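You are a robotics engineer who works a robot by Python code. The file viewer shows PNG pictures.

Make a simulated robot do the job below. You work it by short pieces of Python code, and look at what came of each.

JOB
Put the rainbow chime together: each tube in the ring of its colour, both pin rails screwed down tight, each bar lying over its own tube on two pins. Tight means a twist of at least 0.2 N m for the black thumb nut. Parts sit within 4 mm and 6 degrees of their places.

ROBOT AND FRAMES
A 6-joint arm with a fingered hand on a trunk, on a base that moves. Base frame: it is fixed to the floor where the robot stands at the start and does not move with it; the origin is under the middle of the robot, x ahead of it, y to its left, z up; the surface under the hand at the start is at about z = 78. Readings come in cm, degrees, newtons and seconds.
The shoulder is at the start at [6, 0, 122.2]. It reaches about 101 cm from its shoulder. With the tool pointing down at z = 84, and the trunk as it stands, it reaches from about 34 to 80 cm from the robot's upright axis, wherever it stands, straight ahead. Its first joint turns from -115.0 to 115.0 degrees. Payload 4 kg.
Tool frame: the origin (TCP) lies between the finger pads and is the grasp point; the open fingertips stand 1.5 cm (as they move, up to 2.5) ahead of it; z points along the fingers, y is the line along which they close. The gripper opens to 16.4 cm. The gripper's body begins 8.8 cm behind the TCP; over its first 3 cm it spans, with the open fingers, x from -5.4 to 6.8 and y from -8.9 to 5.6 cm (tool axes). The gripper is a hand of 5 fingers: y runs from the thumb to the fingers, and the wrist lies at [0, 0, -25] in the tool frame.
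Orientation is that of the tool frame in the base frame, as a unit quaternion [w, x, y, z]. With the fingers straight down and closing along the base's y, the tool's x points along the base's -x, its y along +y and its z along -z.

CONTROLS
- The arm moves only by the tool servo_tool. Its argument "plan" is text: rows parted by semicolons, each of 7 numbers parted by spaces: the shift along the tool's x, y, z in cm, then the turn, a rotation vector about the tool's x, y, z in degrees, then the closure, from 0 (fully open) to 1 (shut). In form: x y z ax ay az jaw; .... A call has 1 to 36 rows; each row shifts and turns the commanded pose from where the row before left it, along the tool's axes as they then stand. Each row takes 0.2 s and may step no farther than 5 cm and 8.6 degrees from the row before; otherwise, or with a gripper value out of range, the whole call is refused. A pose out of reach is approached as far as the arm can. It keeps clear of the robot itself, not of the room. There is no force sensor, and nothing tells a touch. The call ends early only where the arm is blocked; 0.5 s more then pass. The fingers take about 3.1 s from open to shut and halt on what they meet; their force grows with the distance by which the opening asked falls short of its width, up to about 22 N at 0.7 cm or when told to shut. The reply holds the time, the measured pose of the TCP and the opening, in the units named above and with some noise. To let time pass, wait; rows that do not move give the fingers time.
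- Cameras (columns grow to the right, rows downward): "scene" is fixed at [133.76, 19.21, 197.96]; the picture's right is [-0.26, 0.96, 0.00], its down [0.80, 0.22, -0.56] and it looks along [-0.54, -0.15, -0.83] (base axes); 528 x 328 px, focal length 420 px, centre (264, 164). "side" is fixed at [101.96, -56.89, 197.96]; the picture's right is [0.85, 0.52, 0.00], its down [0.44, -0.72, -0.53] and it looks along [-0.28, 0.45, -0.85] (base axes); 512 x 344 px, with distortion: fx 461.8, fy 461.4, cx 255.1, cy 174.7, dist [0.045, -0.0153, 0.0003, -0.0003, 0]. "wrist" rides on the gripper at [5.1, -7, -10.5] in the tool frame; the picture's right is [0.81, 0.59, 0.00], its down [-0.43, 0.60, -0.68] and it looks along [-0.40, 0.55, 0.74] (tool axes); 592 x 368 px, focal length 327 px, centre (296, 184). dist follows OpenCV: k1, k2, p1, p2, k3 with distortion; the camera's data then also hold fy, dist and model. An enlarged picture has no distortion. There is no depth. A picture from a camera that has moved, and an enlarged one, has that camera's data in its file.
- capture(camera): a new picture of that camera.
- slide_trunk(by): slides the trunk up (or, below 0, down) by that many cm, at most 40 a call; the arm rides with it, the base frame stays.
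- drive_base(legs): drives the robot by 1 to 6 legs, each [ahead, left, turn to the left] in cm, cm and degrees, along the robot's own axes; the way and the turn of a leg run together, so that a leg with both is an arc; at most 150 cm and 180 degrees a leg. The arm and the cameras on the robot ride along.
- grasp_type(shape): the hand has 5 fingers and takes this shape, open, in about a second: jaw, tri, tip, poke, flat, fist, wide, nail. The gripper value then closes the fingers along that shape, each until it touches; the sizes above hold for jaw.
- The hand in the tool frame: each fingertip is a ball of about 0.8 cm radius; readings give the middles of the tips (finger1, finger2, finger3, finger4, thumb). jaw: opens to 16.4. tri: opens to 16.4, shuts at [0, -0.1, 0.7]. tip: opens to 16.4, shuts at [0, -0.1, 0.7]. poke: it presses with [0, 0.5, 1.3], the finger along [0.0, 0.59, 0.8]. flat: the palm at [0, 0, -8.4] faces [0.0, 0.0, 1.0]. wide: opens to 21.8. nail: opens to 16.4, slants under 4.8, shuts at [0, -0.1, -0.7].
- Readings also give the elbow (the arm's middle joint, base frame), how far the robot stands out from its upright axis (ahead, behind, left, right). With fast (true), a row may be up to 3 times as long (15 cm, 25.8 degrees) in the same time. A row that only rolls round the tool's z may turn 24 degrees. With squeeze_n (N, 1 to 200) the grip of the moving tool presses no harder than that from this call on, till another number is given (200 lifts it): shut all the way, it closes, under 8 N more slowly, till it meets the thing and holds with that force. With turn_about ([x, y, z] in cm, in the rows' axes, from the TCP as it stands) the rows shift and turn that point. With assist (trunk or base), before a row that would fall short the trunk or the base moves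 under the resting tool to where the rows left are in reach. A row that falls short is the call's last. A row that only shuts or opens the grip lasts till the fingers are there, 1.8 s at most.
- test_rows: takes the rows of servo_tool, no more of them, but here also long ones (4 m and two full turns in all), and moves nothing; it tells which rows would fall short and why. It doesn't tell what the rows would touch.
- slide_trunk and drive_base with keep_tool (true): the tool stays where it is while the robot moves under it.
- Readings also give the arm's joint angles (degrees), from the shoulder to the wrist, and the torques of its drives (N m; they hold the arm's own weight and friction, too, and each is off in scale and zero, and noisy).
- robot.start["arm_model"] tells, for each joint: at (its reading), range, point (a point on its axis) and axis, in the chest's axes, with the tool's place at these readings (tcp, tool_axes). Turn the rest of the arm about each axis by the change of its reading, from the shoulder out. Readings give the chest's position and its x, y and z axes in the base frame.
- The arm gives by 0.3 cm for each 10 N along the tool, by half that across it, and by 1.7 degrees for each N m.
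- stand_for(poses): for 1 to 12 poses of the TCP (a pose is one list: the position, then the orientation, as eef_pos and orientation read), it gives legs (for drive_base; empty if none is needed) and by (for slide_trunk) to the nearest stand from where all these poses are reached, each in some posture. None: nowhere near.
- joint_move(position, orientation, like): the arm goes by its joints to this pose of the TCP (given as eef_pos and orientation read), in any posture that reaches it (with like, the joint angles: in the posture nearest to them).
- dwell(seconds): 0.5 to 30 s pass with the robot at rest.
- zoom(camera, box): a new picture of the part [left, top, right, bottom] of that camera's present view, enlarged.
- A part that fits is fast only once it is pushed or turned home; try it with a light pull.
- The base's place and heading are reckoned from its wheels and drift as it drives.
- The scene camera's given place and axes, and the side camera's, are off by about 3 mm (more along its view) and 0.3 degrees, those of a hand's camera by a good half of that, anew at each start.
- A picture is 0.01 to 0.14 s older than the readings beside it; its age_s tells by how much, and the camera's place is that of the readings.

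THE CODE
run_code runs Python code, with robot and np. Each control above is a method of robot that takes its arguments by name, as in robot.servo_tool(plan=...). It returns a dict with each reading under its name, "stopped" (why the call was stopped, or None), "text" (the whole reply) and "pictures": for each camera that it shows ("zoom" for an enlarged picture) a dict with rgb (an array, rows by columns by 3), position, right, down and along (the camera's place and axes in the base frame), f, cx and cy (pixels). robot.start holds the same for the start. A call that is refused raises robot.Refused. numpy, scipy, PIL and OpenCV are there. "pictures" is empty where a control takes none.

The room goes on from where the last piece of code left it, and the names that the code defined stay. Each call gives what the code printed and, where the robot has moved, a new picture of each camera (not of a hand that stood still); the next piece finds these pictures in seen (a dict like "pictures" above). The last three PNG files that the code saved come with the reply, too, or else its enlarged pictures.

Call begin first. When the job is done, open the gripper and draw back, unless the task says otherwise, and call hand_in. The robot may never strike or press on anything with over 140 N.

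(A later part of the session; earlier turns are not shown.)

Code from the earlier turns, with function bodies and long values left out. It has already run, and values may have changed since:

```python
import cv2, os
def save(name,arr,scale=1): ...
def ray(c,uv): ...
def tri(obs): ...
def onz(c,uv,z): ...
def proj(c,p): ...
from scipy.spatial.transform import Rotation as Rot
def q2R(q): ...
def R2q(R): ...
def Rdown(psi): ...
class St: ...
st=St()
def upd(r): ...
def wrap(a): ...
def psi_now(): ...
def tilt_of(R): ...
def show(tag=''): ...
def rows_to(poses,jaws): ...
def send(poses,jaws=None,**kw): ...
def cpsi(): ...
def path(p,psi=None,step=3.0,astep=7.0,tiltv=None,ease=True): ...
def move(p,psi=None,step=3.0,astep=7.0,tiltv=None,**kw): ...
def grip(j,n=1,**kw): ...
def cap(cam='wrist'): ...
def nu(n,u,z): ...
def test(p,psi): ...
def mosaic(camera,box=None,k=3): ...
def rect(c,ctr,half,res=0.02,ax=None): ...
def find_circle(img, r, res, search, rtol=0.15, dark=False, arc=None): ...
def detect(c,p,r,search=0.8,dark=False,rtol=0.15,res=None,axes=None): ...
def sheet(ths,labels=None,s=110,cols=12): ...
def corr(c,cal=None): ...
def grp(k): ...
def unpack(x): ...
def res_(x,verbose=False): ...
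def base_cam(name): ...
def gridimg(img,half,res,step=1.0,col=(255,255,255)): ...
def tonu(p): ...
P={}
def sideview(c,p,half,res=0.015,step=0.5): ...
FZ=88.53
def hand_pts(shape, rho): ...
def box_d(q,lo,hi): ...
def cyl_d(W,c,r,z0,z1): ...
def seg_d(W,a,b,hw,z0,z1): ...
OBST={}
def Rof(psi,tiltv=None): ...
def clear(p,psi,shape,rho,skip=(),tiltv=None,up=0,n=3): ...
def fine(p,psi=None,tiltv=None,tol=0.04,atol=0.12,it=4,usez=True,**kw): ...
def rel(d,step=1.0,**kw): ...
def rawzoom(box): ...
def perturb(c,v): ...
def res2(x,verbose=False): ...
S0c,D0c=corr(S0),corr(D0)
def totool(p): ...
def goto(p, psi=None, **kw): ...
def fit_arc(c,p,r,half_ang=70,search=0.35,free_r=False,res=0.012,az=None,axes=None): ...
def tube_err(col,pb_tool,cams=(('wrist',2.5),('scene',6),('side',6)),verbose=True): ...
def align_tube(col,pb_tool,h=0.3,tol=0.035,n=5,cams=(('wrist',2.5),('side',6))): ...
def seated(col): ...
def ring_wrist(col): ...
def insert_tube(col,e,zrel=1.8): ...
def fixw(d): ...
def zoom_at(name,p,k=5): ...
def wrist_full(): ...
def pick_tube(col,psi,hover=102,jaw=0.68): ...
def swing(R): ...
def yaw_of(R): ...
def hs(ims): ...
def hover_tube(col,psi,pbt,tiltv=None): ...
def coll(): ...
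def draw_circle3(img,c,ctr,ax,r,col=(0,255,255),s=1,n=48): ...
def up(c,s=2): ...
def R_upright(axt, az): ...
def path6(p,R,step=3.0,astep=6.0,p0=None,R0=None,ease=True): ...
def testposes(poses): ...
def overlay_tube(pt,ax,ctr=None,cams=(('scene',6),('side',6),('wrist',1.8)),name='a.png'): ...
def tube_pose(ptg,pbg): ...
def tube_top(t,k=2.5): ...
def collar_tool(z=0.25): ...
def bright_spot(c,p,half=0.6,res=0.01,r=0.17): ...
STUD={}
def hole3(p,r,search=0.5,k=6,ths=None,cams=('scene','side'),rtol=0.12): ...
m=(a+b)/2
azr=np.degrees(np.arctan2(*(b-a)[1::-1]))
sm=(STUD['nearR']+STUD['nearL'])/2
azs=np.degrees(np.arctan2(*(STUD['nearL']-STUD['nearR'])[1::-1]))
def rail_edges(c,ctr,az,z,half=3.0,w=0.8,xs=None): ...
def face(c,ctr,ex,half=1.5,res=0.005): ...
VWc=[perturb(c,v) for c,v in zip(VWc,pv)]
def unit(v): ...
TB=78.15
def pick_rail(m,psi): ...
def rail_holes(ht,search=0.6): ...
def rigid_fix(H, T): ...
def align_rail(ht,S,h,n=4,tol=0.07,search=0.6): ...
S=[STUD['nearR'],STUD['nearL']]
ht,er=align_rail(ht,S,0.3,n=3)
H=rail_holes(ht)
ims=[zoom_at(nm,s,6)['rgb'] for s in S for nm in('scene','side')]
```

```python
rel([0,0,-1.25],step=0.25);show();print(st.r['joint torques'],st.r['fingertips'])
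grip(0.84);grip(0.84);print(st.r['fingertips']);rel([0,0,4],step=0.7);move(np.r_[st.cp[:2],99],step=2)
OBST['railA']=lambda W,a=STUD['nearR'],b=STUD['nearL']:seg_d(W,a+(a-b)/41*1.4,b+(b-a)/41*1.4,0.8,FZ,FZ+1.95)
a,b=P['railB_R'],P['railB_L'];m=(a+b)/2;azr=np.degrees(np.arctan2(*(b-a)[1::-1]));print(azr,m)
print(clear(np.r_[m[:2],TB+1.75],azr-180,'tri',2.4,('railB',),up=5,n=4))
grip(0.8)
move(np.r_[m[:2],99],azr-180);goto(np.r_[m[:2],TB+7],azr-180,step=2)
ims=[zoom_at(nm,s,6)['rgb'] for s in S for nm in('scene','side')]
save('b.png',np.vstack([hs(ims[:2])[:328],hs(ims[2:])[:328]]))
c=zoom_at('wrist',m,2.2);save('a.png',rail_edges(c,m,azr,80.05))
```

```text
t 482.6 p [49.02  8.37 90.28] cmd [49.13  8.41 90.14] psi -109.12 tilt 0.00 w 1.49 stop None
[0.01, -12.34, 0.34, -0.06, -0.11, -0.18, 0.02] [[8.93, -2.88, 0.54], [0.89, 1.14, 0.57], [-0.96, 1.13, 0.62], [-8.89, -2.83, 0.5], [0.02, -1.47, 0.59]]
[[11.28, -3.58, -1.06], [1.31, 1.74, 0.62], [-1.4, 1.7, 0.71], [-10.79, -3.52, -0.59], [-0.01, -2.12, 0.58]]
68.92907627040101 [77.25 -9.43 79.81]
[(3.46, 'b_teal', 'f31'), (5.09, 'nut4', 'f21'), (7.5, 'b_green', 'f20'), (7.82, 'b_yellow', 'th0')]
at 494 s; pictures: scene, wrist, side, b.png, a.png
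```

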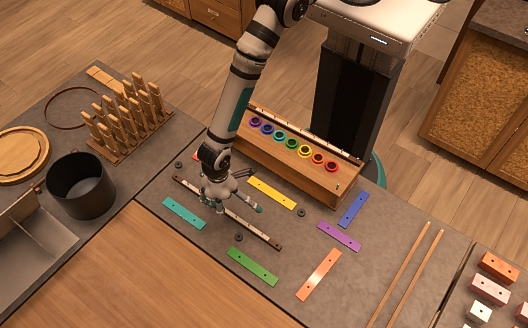

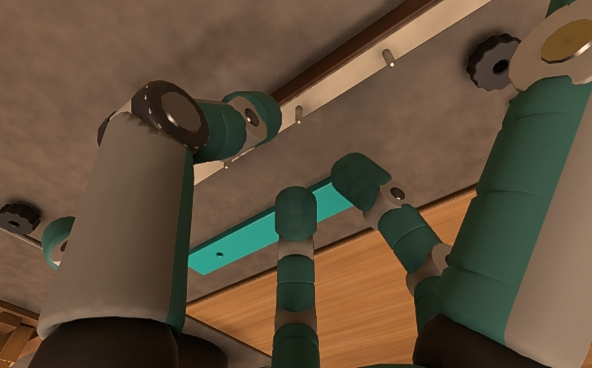

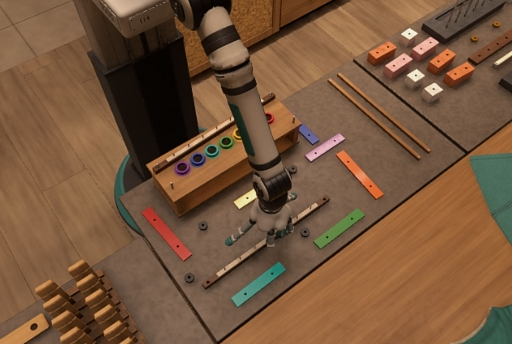

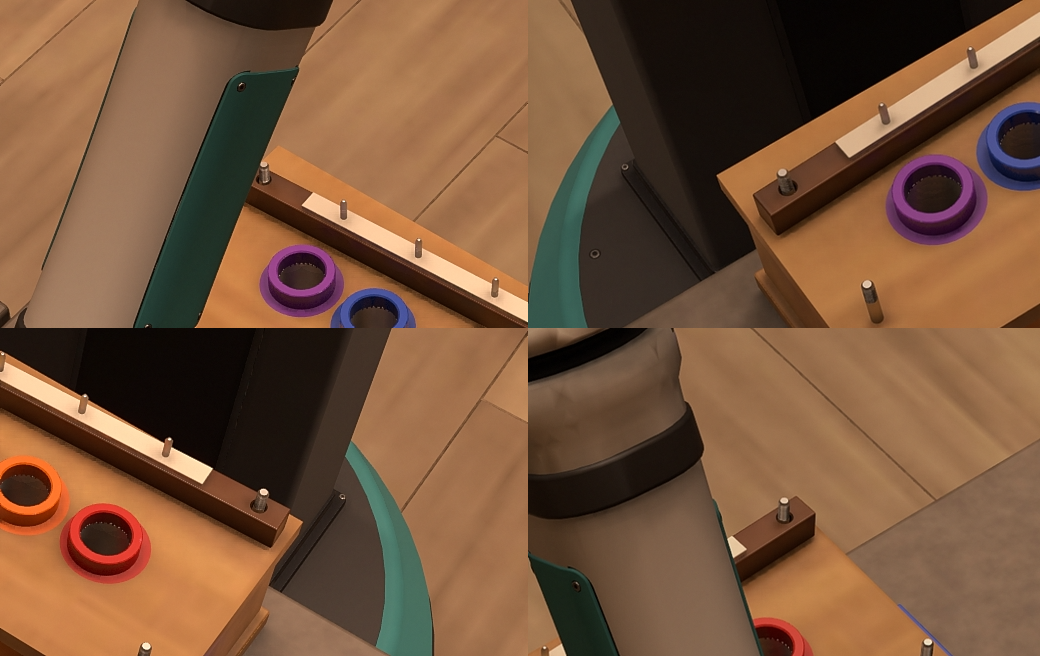

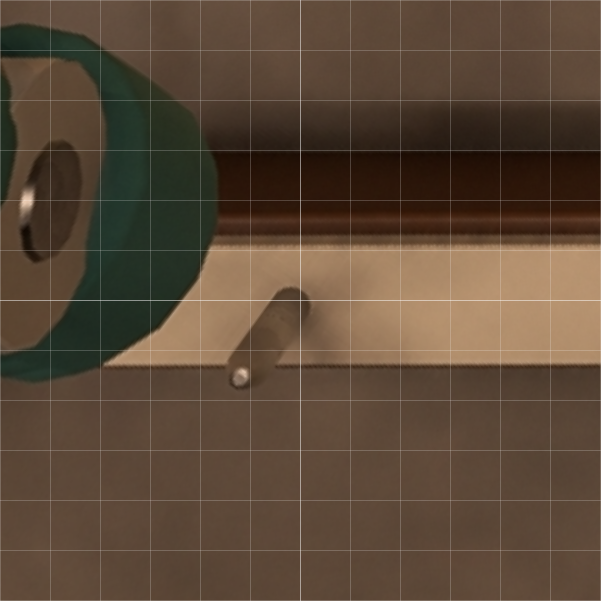

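```python
pick_rail(m,azr-180)
ht=[totool(P['railB_R']),totool(P['railB_L'])]
rel([0,0,0.8],step=0.2);rel([0,0,1.5],step=0.5);show()
move(np.r_[st.cp[:2],97],step=1.5)
S=[STUD['farR'],STUD['farL']];sm=(S[0]+S[1])/2;azs=np.degrees(np.arctan2(*(S[1]-S[0])[1::-1]))
move(np.r_[sm[:2]+[0.4,0.1],97],azs-180,step=2);show()
goto(np.r_[sm[:2],91.53+1.75+1.3],step=1);upd(robot.dwell(seconds=0.5));show()
ht,er=align_rail(ht,S,1.0,n=1,search=0.9)
ht,er=align_rail(ht,S,0.3,n=3)
print(ht,st.r['fingertips'])
```

```text
t 496.5 p [77.18 -9.58 79.86] cmd [77.52 -9.42 79.85] psi -110.94 tilt 0.32 w 3.32 stop None
[0.16 0.12 0.04] [-0.22, -19.43, 0.1, -7.11, 0.01, -0.04, -0.01]
w 1.64 [[9.44, -3.01, 0.25], [0.84, 1.18, 0.62], [-0.81, 1.19, 0.55], [-9.75, -3.26, 0.07], [0.05, -1.41, 0.6]]
 t 501.5 p [77.56 -9.44 82.25] cmd [77.65 -9.33 82.18] psi -110.94 tilt 0.26 w 1.61 stop None
 t 507.6 p [57.49  4.76 96.99] cmd [57.84  4.91 97.  ] psi -114.50 tilt 0.11 w 1.61 stop None
 t 509.6 p [57.44  4.85 94.48] cmd [57.79  4.95 94.59] psi -114.50 tilt 0.11 w 1.63 stop None
  hole [ 48.82 -13.75  94.5 ] 0.005 [(0.37, 0.92), (0.38, 1.0)]
  hole [65.76 23.61 94.68] 0.014 [(0.37, 0.99), (0.37, 0.9)]
err [-0.07  0.09  0.31] [-0.23  0.16  0.48]
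  hole [ 48.81 -13.71  94.21] 0.004 [(0.37, 1.0), (0.38, 0.97)]
  hole [66.07 23.49 94.37] 0.009 [(0.37, 0.82), (0.37, 1.0)]
err [-0.09  0.13  0.02] [0.08 0.04 0.17]
  hole [ 48.82 -13.72  94.23] 0.006 [(0.37, 0.96), (0.37, 0.99)]
  hole [66.06 23.49 94.36] 0.014 [(0.37, 0.97), (0.37, 0.99)]
err [-0.08  0.12  0.74] [0.08 0.04 0.87]
  hole [ 49.06 -13.9   93.59] 0.002 [(0.37, 0.96), (0.37, 0.93)]
  hole [66.   23.45 93.44] 0.011 [(0.37, 0.89), (0.37, 1.0)]
err [ 0.16 -0.06  0.1 ] [ 0.01 -0.   -0.06]
  hole [ 48.83 -13.82  93.47] 0.007 [(0.37, 0.97), (0.38, 0.99)]
  hole [66.1  23.39 93.57] 0.007 [(0.37, 0.99), (0.38, 0.99)]
err [-0.06  0.02 -0.02] [ 0.11 -0.07  0.07]
  hole [ 48.89 -13.82  93.47] 0.004 [(0.37, 1.0), (0.38, 0.97)]
  hole [65.84 23.54 93.55] 0.009 [(0.37, 0.9), (0.37, 0.92)]
err [-0.    0.02 -0.02] [-0.15  0.09  0.05]
[array([-20.6 ,  -0.1 ,   0.03]), array([20.42, -0.29, -0.09])] [[8.96, -2.92, 0.48], [0.86, 1.29, 0.51], [-0.96, 1.18, 0.57], [-8.9, -2.91, 0.51], [0.03, -1.34, 0.65]]
at 514 s; pictures: scene, wrist, side, a.png
```

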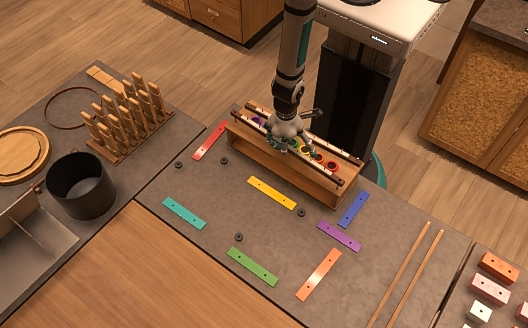

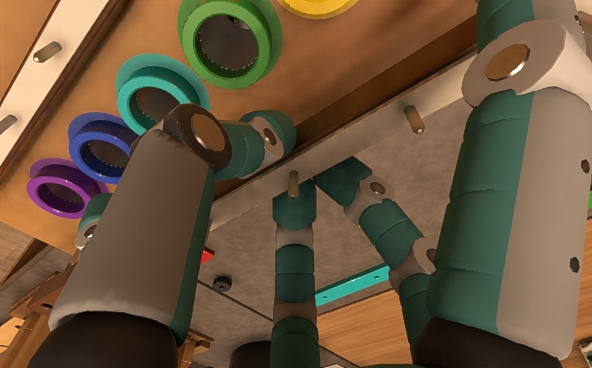

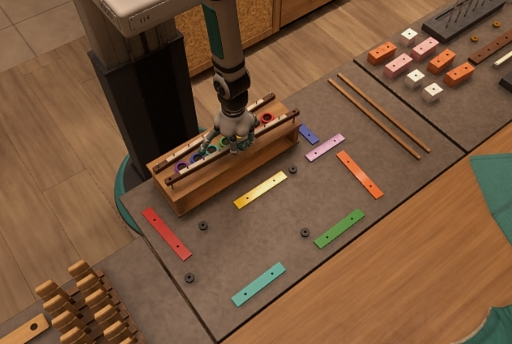

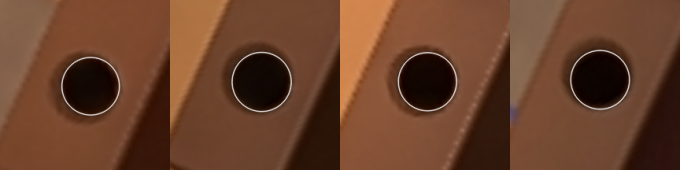

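```python
def align_rail(ht,S,h,n=4,tol=0.08,search=0.6,gain=0.4):
    T=[s+[0,0,1.65+h] for s in S]
    for i in range(n+1):
        H=rail_holes(ht,search);ht=[totool(x) for x in H]
        er=[x-t for x,t in zip(H,T)];print('err',er[0],er[1])
        if (max(np.linalg.norm(e[:2]) for e in er)<tol and max(abs(e[2]) for e in er)<0.15) or i==n: break
        d,Q=rigid_fix(H,T);assert np.linalg.norm(d)<2.5
        rv=Rot.from_matrix(Q).as_rotvec()*np.array([0,0,gain])
        send(path6(st.cp+d*np.array([gain,gain,0]),Rot.from_rotvec(rv).as_matrix()@st.cR,step=0.5));upd(robot.dwell(seconds=0.5))
    return ht,er
ht,er=align_rail(ht,S,0.3,n=3)
if max(np.linalg.norm(e[:2]) for e in er)<0.11:
    rel([0,0,-0.9],step=0.2);upd(robot.dwell(seconds=0.5));print(st.r['joint torques'])
    H=rail_holes(ht);print([h-s-[0,0,1.65] for h,s in zip(H,S)])
```

```text
hole [ 48.89 -13.81  93.48] 0.005 [(0.36, 0.88), (0.38, 0.96)]
  hole [65.83 23.55 93.53] 0.01 [(0.37, 1.0), (0.37, 0.96)]
err [-0.01  0.02 -0.02] [-0.16  0.1   0.03]
  hole [ 49.23 -13.93  93.48] 0.0 [(0.37, 0.89), (0.38, 0.82)]
  hole [65.69 23.65 93.54] 0.011 [(0.38, 0.97), (0.38, 1.0)]
err [ 0.33 -0.09 -0.01] [-0.3   0.19  0.05]
  hole [ 49.07 -13.9   93.45] 0.004 [(0.38, 0.89), (0.39, 0.83)]
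  hole [66.01 23.46 93.58] 0.005 [(0.38, 0.96), (0.38, 1.0)]
err [ 0.18 -0.06 -0.04] [0.03 0.   0.08]
  hole [ 49.08 -13.91  93.4 ] 0.0 [(0.38, 0.85), (0.39, 0.83)]
  hole [66.02 23.46 93.6 ] 0.004 [(0.38, 0.9), (0.38, 0.99)]
err [ 0.18 -0.07 -0.09] [0.04 0.   0.11]
at 516 s; pictures: scene, wrist, side, a.png
```

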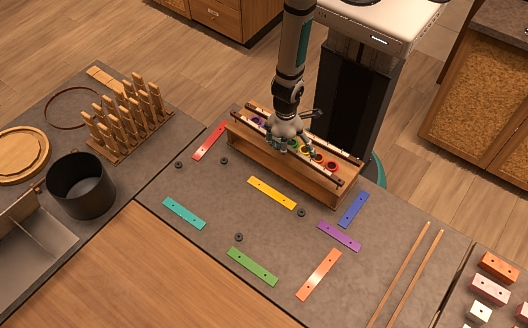

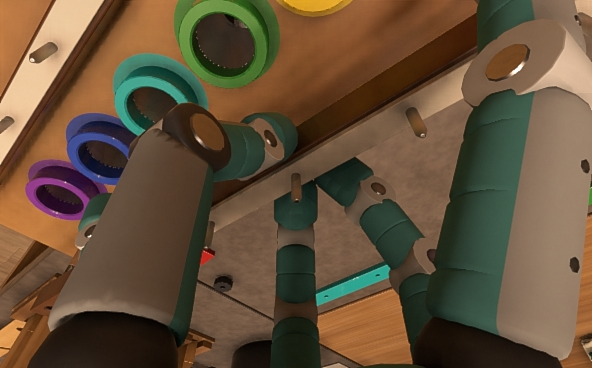

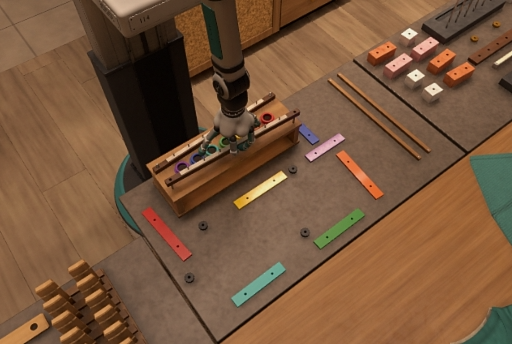

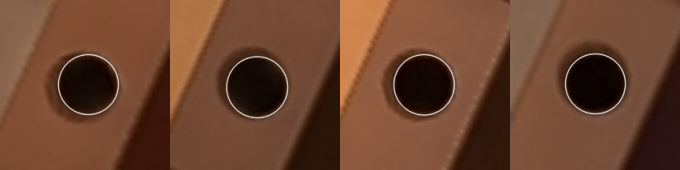

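```python
print(st.r['fingertips'],st.r['gripper_width'])
for i in range(4):
    H=rail_holes(ht);er=[h-s-[0,0,1.65] for h,s in zip(H,S)];print(er)
    em=(er[0]+er[1])/2
    if max(np.linalg.norm(e[:2]) for e in er)<0.14: break
    d,Q=rigid_fix(H,[s+[0,0,1.95] for s in S])
    rv=Rot.from_matrix(Q).as_rotvec()*np.array([0,0,0.6])
    send([(st.cp+np.r_[-em[:2]*0.6,0],Rot.from_rotvec(rv).as_matrix()@st.cR)]*2);print(st.r['fingertips'],st.r['gripper_width'])
else: raise RuntimeError('not aligned')
rel([0,0,-0.9],step=0.25);print(st.r['joint torques'])
H=rail_holes(ht);print([h-s-[0,0,1.65] for h,s in zip(H,S)])
```

```text
[[8.96, -2.92, 0.48], [0.86, 1.29, 0.51], [-0.97, 1.36, 0.63], [-8.9, -2.91, 0.51], [0.03, -1.37, 0.53]] 1.72
  hole [ 49.08 -13.92  93.41] 0.005 [(0.37, 0.9), (0.39, 0.83)]
  hole [66.02 23.46 93.59] 0.01 [(0.39, 0.9), (0.39, 0.93)]
[array([ 0.18, -0.08,  0.22]), array([0.04, 0.  , 0.4 ])]
[[8.96, -2.92, 0.48], [0.86, 1.29, 0.51], [-0.97, 1.36, 0.63], [-8.9, -2.91, 0.51], [0.03, -1.37, 0.53]] 1.72
  hole [ 48.97 -13.82  93.41] 0.003 [(0.37, 0.89), (0.39, 0.83)]
  hole [65.92 23.55 93.57] 0.01 [(0.39, 0.89), (0.39, 0.94)]
[array([0.08, 0.02, 0.22]), array([-0.07,  0.09,  0.38])]
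[-0.35, -13.49, -0.02, -2.78, 0.04, 0.02, -0.1]
  hole [ 48.92 -13.88  92.05] 0.002 [(0.37, 0.86), (0.38, 0.71)]
  hole [65.86 23.47 93.25] 0.006 [(0.38, 0.93), (0.39, 0.85)]
[array([ 0.02, -0.04, -1.14]), array([-0.13,  0.02,  0.06])]
at 518 s; pictures: scene, wrist, side, a.png
```

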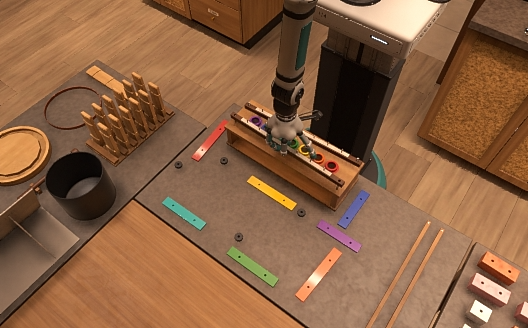

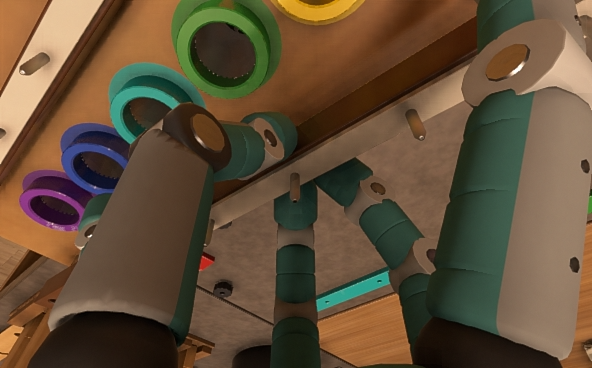

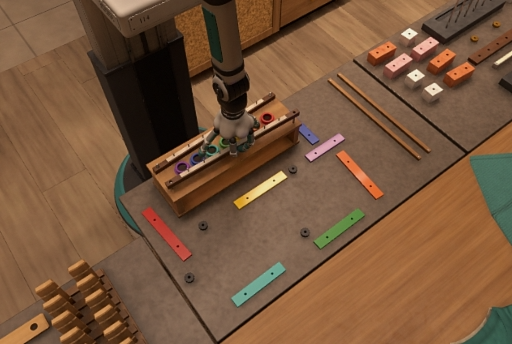

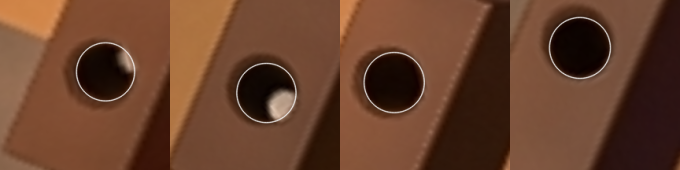

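```python
ths=[]
e_=unit(H[1]-H[0]);nn=unit(np.cross(e_,[0,0,1]))
for s_ in(5.5,35.5):
    p=H[0]+e_*s_+[0,0,1.55];ob=[]
    for nm in('scene','side'):
        c=zoom_at(nm,p,6);d=bright_spot(c,p,0.35,0.006,0.08);ob.append((c,d['uv']));ths.append(gridimg(rect(c,p,1.2,0.008),1.2,0.008,0.2))
    q,e=tri(ob);print(q-p,e,(q-p)@nn)
save('a.png',sheet(ths,None,301,4))
ims=[zoom_at(nm,S[1],12)['rgb'] for nm in('scene','side')]
save('b.png',hs(ims),1.4)
```

```text
[ 0.24 -0.18  0.31] 0.1525785856644374 0.29840342367722217
[ 0.23 -0.25  0.36] 0.13298554926693038 0.31506959761871967
at 518 s; pictures: a.png, b.png
```

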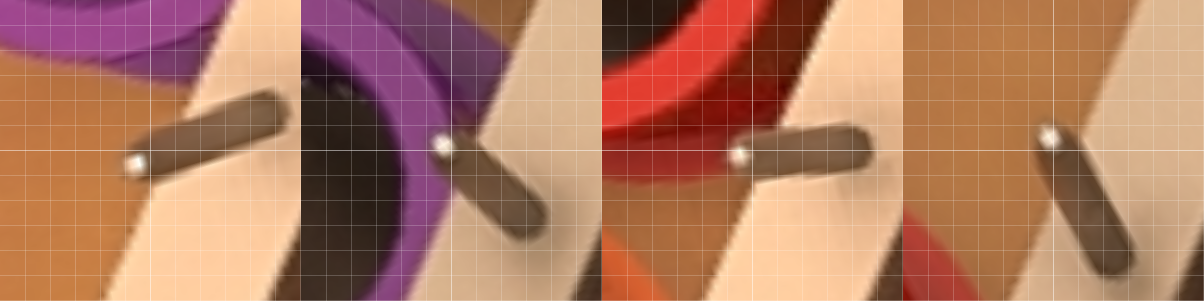

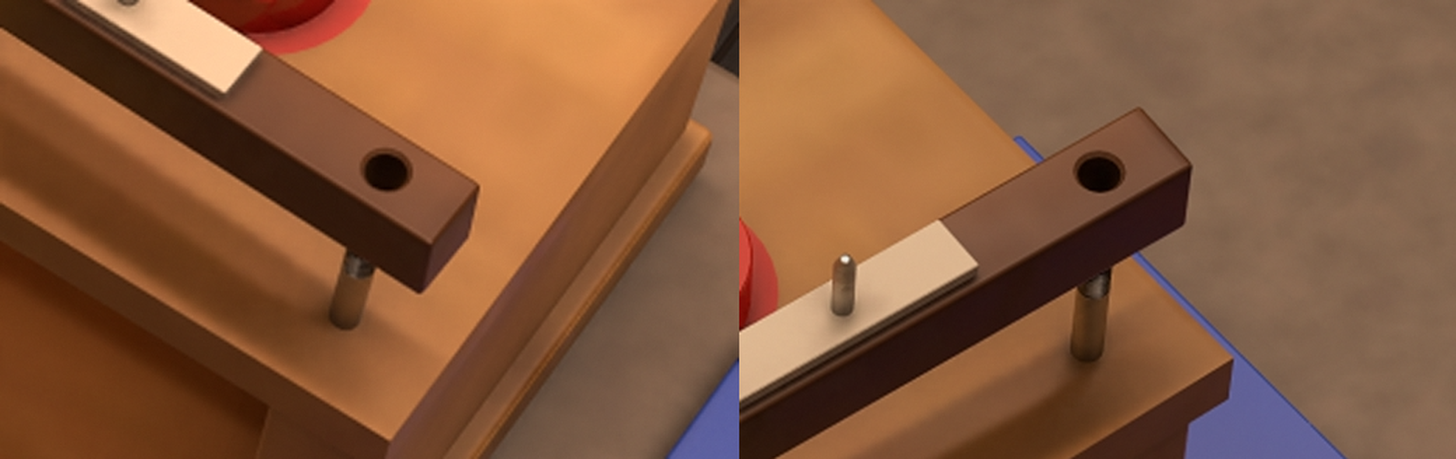

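```python
Q=Rot.from_euler('z',-0.25,degrees=True).as_matrix()
send([(st.cp+nn*0.09,Q@st.cR)]*2);upd(robot.dwell(seconds=0.5))
H=rail_holes([totool(h) for h in H],0.8);print([h-s-[0,0,1.65] for h,s in zip(H,S)],st.r['fingertips'])
```

```text
hole [ 48.83 -13.88  92.64] 0.005 [(0.37, 0.82), (0.39, 0.83)]
  hole [66.08 23.34 92.54] 0.012 [(0.38, 0.83), (0.38, 0.83)]
[array([-0.07, -0.04, -0.55]), array([ 0.09, -0.11, -0.65])] [[8.96, -2.92, 0.48], [0.86, 1.29, 0.51], [-0.97, 1.36, 0.63], [-8.9, -2.91, 0.51], [-0.02, -1.34, 0.64]]
at 519 s; pictures: scene, wrist, side, a.png
```

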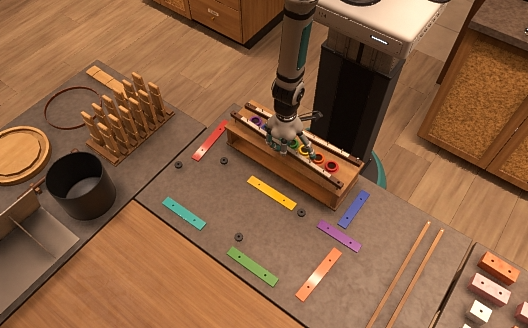

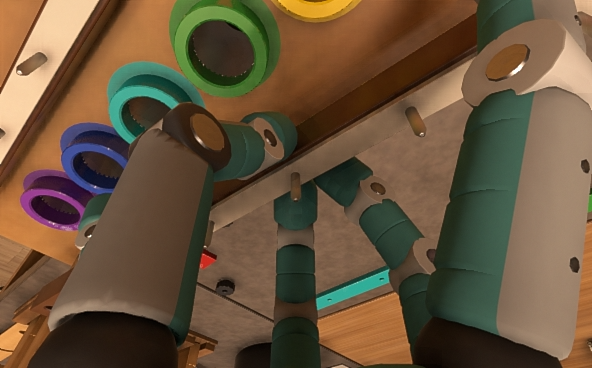

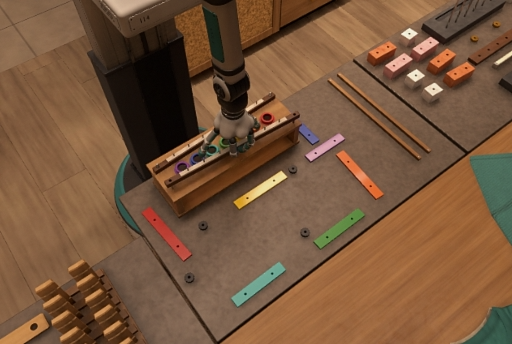

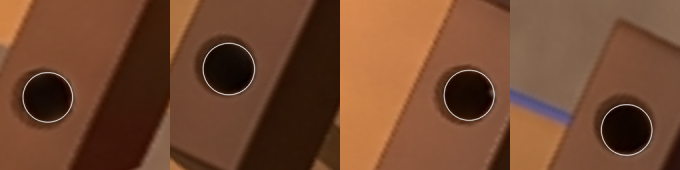

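```python
rel([0,0,FZ+2.65-st.p[2]],step=0.25);show();print(st.r['joint torques'])
grip(0.84);grip(0.84);rel([0,0,4],step=0.7);move(np.r_[st.cp[:2],99],step=2)
OBST['railB']=lambda W,a=STUD['farR'],b=STUD['farL']:seg_d(W,a+(a-b)/41*1.4,b+(b-a)/41*1.4,0.8,FZ,FZ+1.95)
upd(robot.grasp_type(shape='jaw'));st.jaw=0
move(nu(76,29,99),-111)
S1=mosaic('scene',[210,90,375,215],5);S1c=corr(S1);save('a.png',S1['rgb'])
ths=[]
NUT={}
for i in range(1,5):
    p=P['nut%d'%i].copy();p[2]=79.55
    ob=[]
    for c in(S0c,D0c):
        d=detect(c,p,0.36,0.3,True,0.2,res=0.01);ob.append((c,d['uv']));ths.append(d['th'])
    NUT[i],e=tri(ob);print(i,NUT[i],e,d['r'],tonu(NUT[i]))
for v in(4,7): ths+= [gridimg(rect(VWc[v],NUT[3],1.8,0.006),1.8,0.006,0.2)]
save('b.png',hs(ths[-2:]))
```

```text
t 520.6 p [57.73  4.72 91.12] cmd [57.83  4.78 91.1 ] psi -115.32 tilt 0.47 w 1.72 stop None
[-0.49, -14.06, 0.22, -2.06, -0.05, -0.02, 0.02]
1 [ 59.01 -15.46  79.43] 0.025907059957190823 0.4089021654551227 [60.59  7.08 79.43]
2 [ 64.67 -29.9   79.41] 0.01229680475460078 0.410579872885066 [71.12 -4.31 79.41]
3 [71.55 14.46 79.51] 0.01360087617638441 0.4035864867690044 [61.38 39.51 79.51]
4 [84.73 -2.23 79.5 ] 0.014005025079037284 0.4076905291260578 [79.73 28.76 79.5 ]
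at 529 s; pictures: scene, wrist, side, a.png, b.png
```

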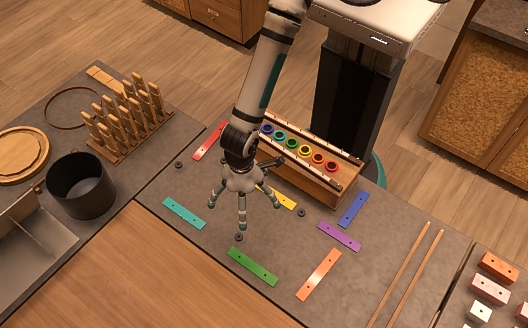

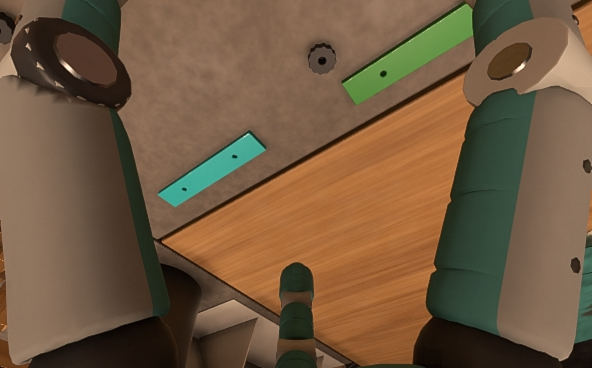

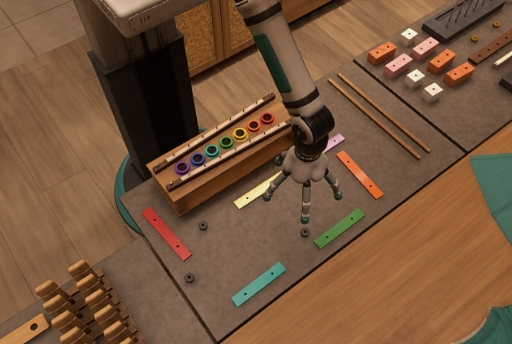

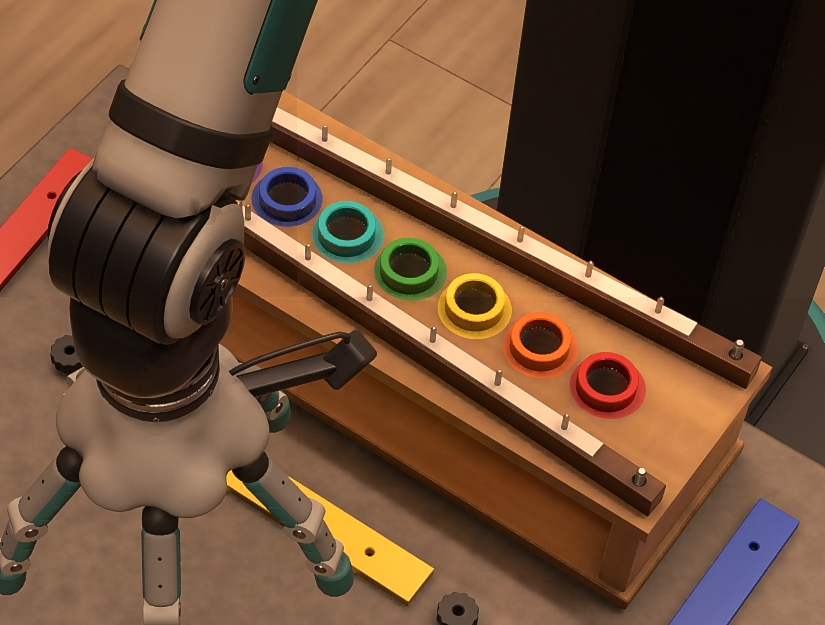

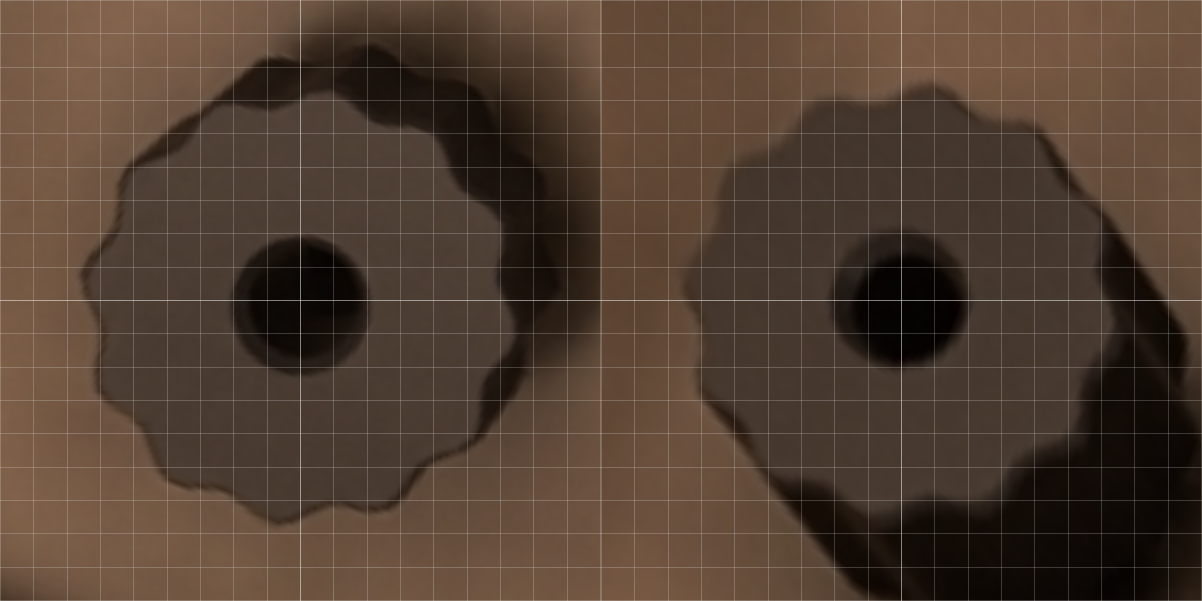

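```python
for i in NUT: NUT[i][2]=79.55
def nut_hole(p,search=0.45,k=3.5,axes=None):
    c=zoom_at('wrist',p,k);d=detect(c,p,0.41,search,True,0.12,res=0.006,axes=axes);return d,c
def nut_tool(z):
    c=zoom_at('wrist',st.p+st.R@np.array([0,0,z]),3.5);p=st.p+st.R@np.array([0,0,z])
    d=detect(c,p,0.41,0.5,True,0.1,res=0.006,axes=(st.R[:,0],-st.R[:,1]));st.last=(d,c)
    return totool(d['p']),round(float(d['r']),3),round(float(d['q']),2)
def pick_nut(i,psi,side=np.zeros(3)):
    t=NUT[i]
    if abs(st.jaw-0.79)>0.005: grip(0.79)
    if st.cp[2]<98: move(np.r_[st.cp[:2],99],step=2.5)
    move(np.r_[t[:2],99]+side,psi);goto(t+[0,0,8]+side,psi,step=2.5);goto(t+[0,0,2.4],psi,step=1.2)
    d,c=nut_hole(t);e=d['p']-st.p;print(e,d['q'],d['r']);assert d['q']>0.5 and np.linalg.norm(e[:2])<0.45
    rel([e[0]*0.7,e[1]*0.7,TB+1.7-st.p[2]],step=0.5)
    for k in range(2):
        d,c=nut_hole(t);e=d['p']-st.p;print(e,d['q'],d['r'])
        if np.linalg.norm(e[:2])<0.1: break
        rel([e[0]*0.5,e[1]*0.5,0])
    grip(1.0,squeeze_n=5);grip(1.0,n=2,squeeze_n=8);print('w',st.r['gripper_width'],st.r['fingertips'])
    z=st.p[2]-t[2];print(z,nut_tool(z))
    rel([0,0,1.6],step=0.4);print(nut_tool(z))
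    OBST.pop('nut%d'%i,None)
    return z
zn=pick_nut(4,-111)
save('a.png',hs([st.last[1]['rgb'],cv2.resize(st.last[0]['th'],(368,368))]),1.4)
```

```text
[ 0.08 -0.17 -2.36] 0.8055555555555556 0.3885944802423567
[ 0.03 -0.03 -0.29] 0.8611111111111112 0.39454365000854336
w 2.21 [[1.76, -0.56, 0.58], [1.15, 1.38, 0.52], [-1.08, 1.44, 0.55], [-1.82, -0.65, 0.58], [0.02, -1.9, 0.59]]
0.25 (array([-0.01,  0.02,  0.25]), 0.419, 0.86)
(array([-0.01, -0.05,  0.25]), 0.375, 0.79)
at 542 s; pictures: scene, wrist, side, a.png
```

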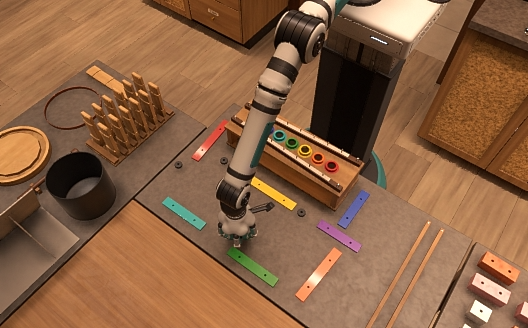

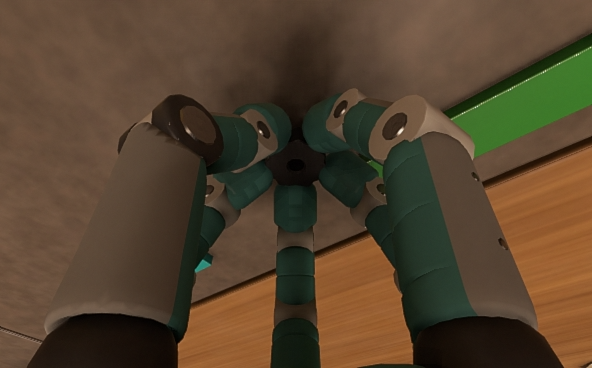

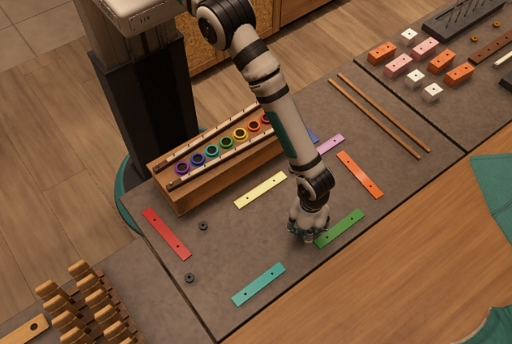

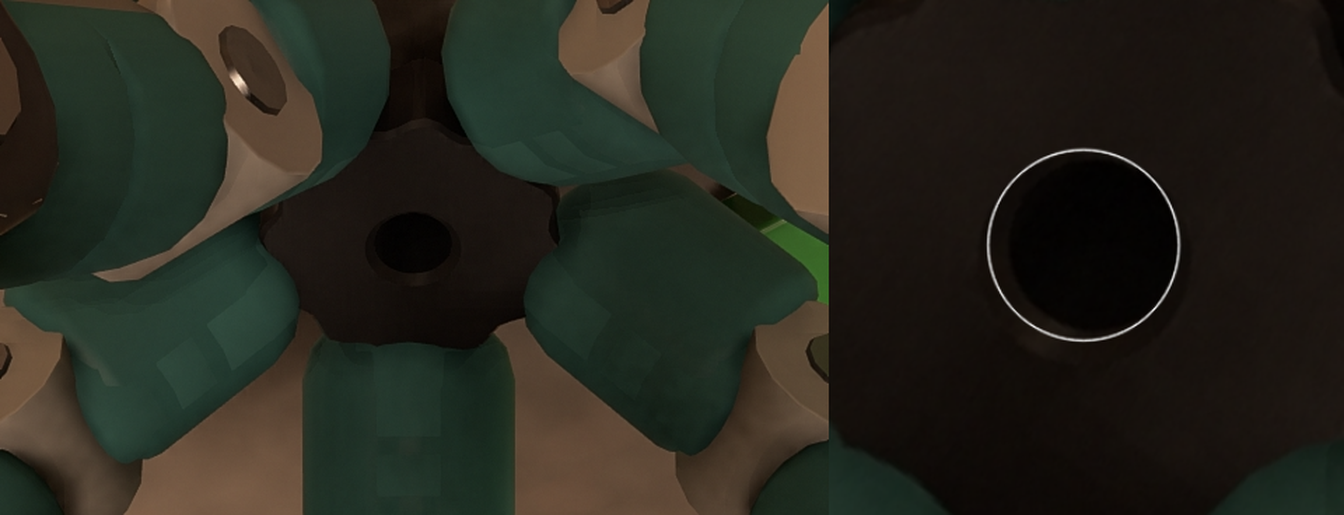

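```python
def arm_az(p):
    x,y,h=st.r['robot x, y, heading'];s=np.array(st.r['chest position'][:2])+5.9*np.array([np.cos(np.radians(h)),np.sin(np.radians(h))])
    return np.degrees(np.arctan2(p[1]-s[1],p[0]-s[0]))
def stud_wrist(k):
    c=zoom_at('wrist',STUD[k],4);d=bright_spot(c,STUD[k],0.55,0.006,0.18);return d,c
k='farL';s=STUD[k];ps0=arm_az(s)+76
move(np.r_[st.cp[:2],99],step=2);move(np.r_[s[:2]+[0.3,0.1],99],ps0,astep=8);show();print(st.q)
goto(s+[0,0,6.3],ps0,step=1);show()
d,c=stud_wrist(k);print(d['p']-s,totool(d['p']),nut_tool(zn))
save('a.png',hs([c['rgb'],cv2.resize(d['th'],(368,368))]),1.4)
```

```text
t 550.1 p [66.14 23.49 99.42] cmd [66.29 23.55 99.  ] psi 84.25 tilt 0.11 w 2.16 stop None
[ -29.3   40.3    0.   117.9    0.9   21.8 -167. ]
 t 551.0 p [65.98 23.29 97.83] cmd [66.14 23.52 97.42] psi 84.25 tilt 0.34 w 2.16 stop None
[0.03 0.01 0.  ] [-0.19 -0.1   6.25] (array([-0.  ,  0.  ,  0.25]), 0.417, 0.99)
at 551 s; pictures: scene, wrist, side, a.png
```

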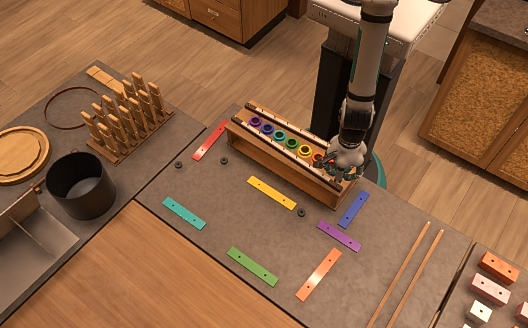

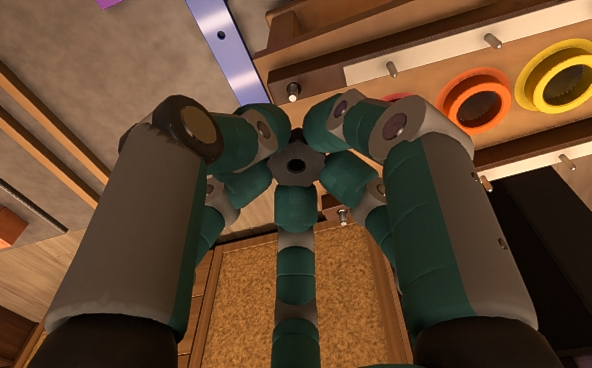

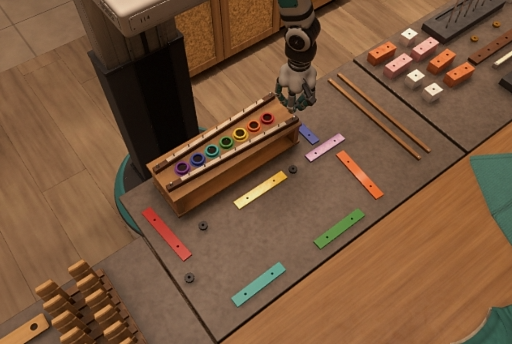

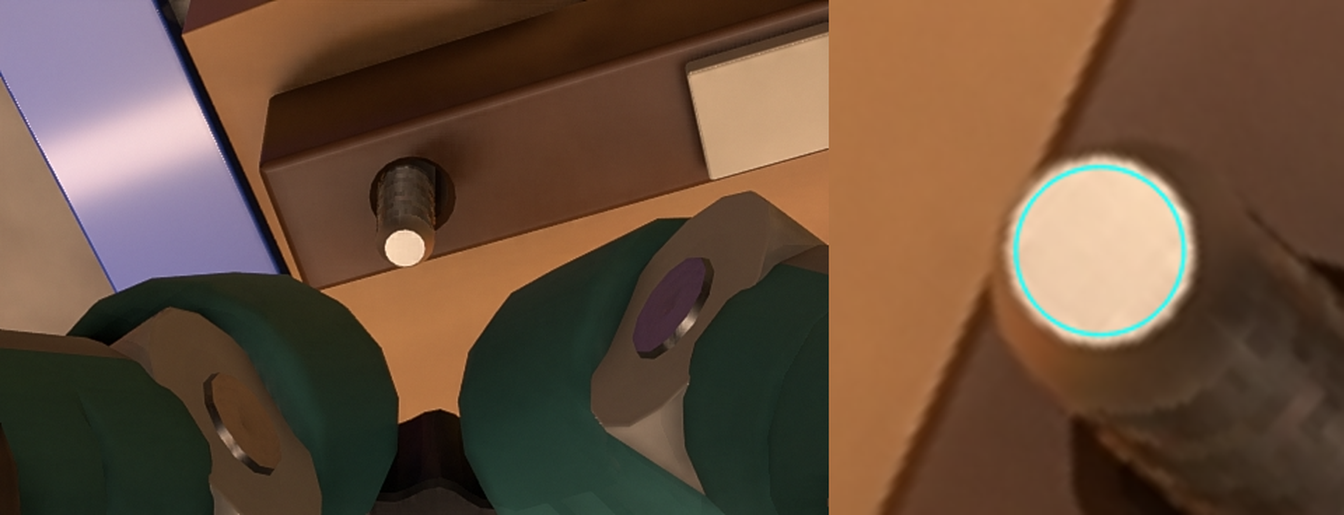

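```python
def align_nut(k,zn,h=3.7,n=4):
    s=STUD[k];nt=nut_tool(zn)[0];nb=np.array([nt[0],nt[1],zn+1.4])
    d,c=stud_wrist(k);e=d['p']-(st.p+st.R@nb)
    rel([e[0]*0.8,e[1]*0.8,s[2]+h-st.p[2]],step=0.7)
    ss=[d['p']]
    for i in range(n):
        d,c=stud_wrist(k);e=d['p']-(st.p+st.R@nb);ss.append(d['p']);print('err',e,d['p']-s)
        assert np.linalg.norm(e[:2])<0.45
        if np.linalg.norm(e[:2])<0.06 or i==n-1: break
        rel([e[0]*0.55,e[1]*0.55,-0.05])
    save('a.png',hs([c['rgb'],cv2.resize(d['th'],(368,368))]))
    return nb,np.mean(ss,0),e
nb,sw,e=align_nut(k,zn)
rel([e[0]*0.5,e[1]*0.5,e[2]+0.25],step=0.4)
c=zoom_at('wrist',s-[0,0,1.0],4);print(sw-(st.p+st.R@nb),st.r['joint torques'])
im=up(c);draw_circle3(im,c,np.r_[sw[:2],90.33],[0,0,1],0.3,s=2);draw_circle3(im,c,np.r_[(st.p+st.R@nb)[:2],90.33],[0,0,1],0.3,(255,0,0),s=2);save('b.png',im)
```

```text
err [-0.12  0.13 -1.92] [-0.08  0.28  0.  ]
err [-0.05  0.12 -1.82] [-0.07  0.25  0.  ]
err [-0.13  0.09 -1.93] [-0.12  0.39  0.  ]
err [-0.02  0.08 -1.82] [-0.15  0.31  0.  ]
[ 0.13 -0.08 -0.29] [-0.04, -14.67, 0.29, -3.92, 0.04, -0.09, -0.08]
at 555 s; pictures: scene, wrist, side, a.png, b.png
```

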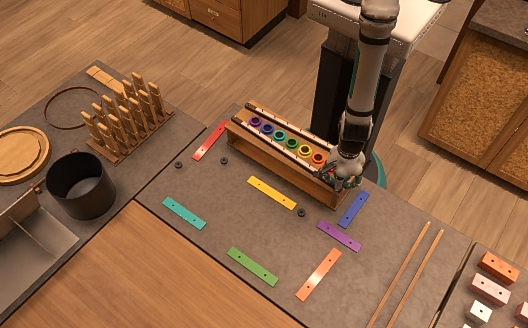

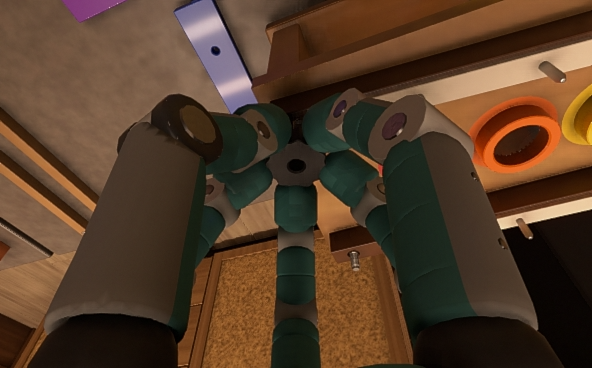

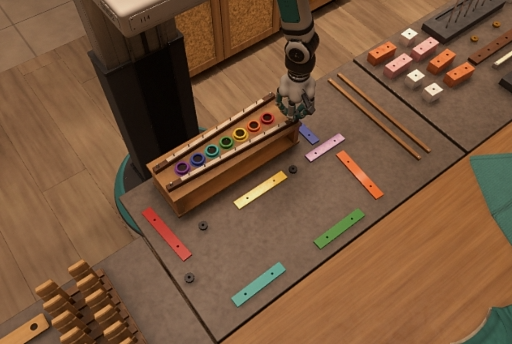

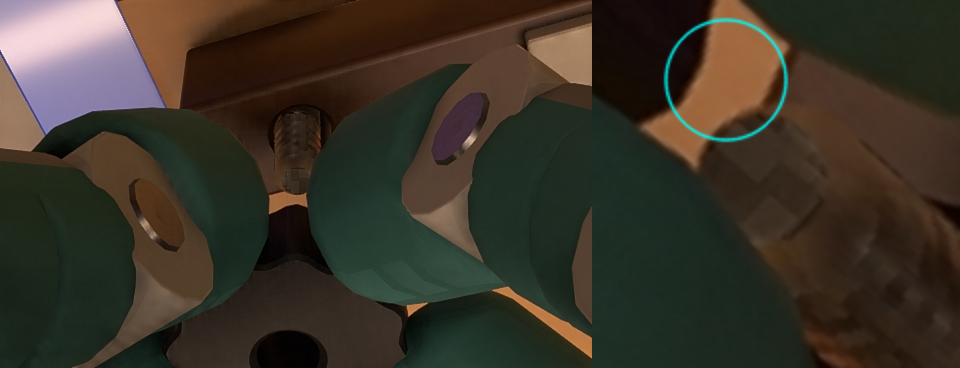

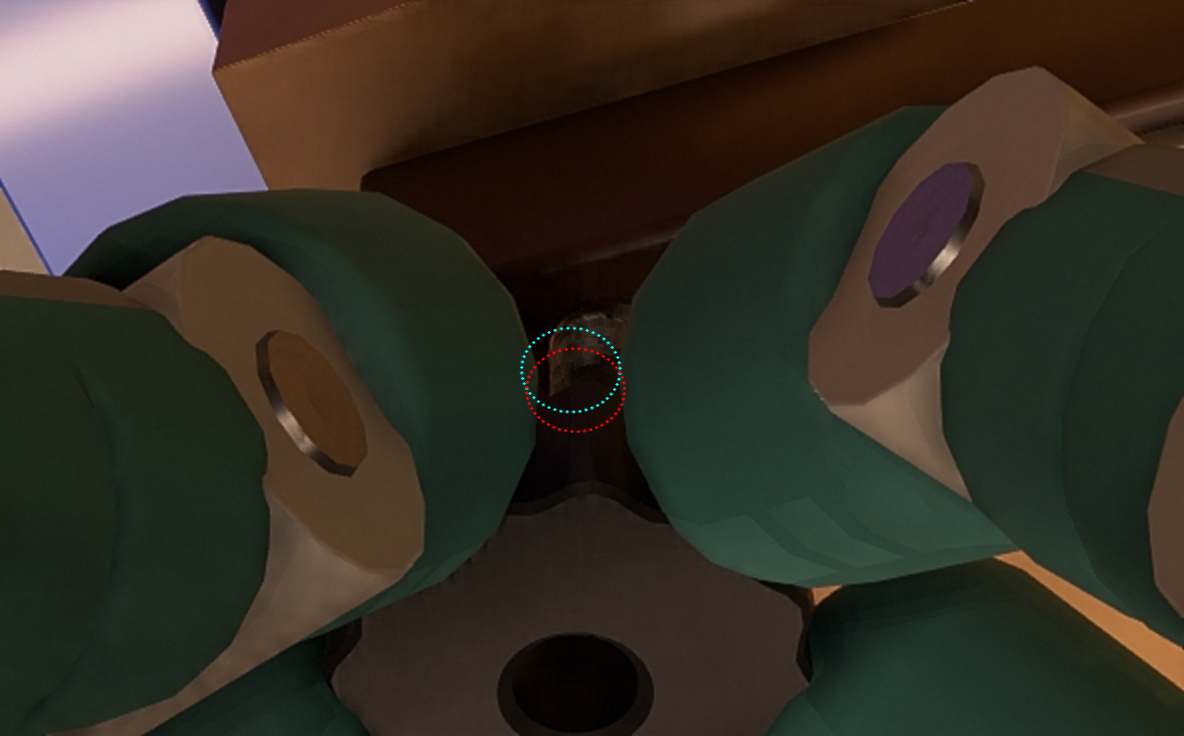

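```python
sw=s+np.array([0.03,0.01,0])
def stud_overlay(k,sw,nb,name='b.png'):
    c=zoom_at('wrist',STUD[k]-[0,0,1.0],6)
    im=up(c);im=(255*(im/255.)**0.55).astype(np.uint8)
    draw_circle3(im,c,np.r_[sw[:2],90.27],[0,0,1],0.3,s=2);draw_circle3(im,c,np.r_[(st.p+st.R@nb)[:2],90.27],[0,0,1],0.3,(255,0,0),s=2);save(name,im[100:636,300:884]);return im[100:636,300:884]
e=sw-(st.p+st.R@nb);print(e)
rel([e[0]*0.75,e[1]*0.75,0])
c=zoom_at('wrist',s,4);e=sw-(st.p+st.R@nb);print(e)
_=stud_overlay(k,sw,nb)
```

```text
[ 0.24 -0.31 -0.29]
[ 0.01 -0.07 -0.23]
at 555 s; pictures: scene, wrist, side, b.png
```

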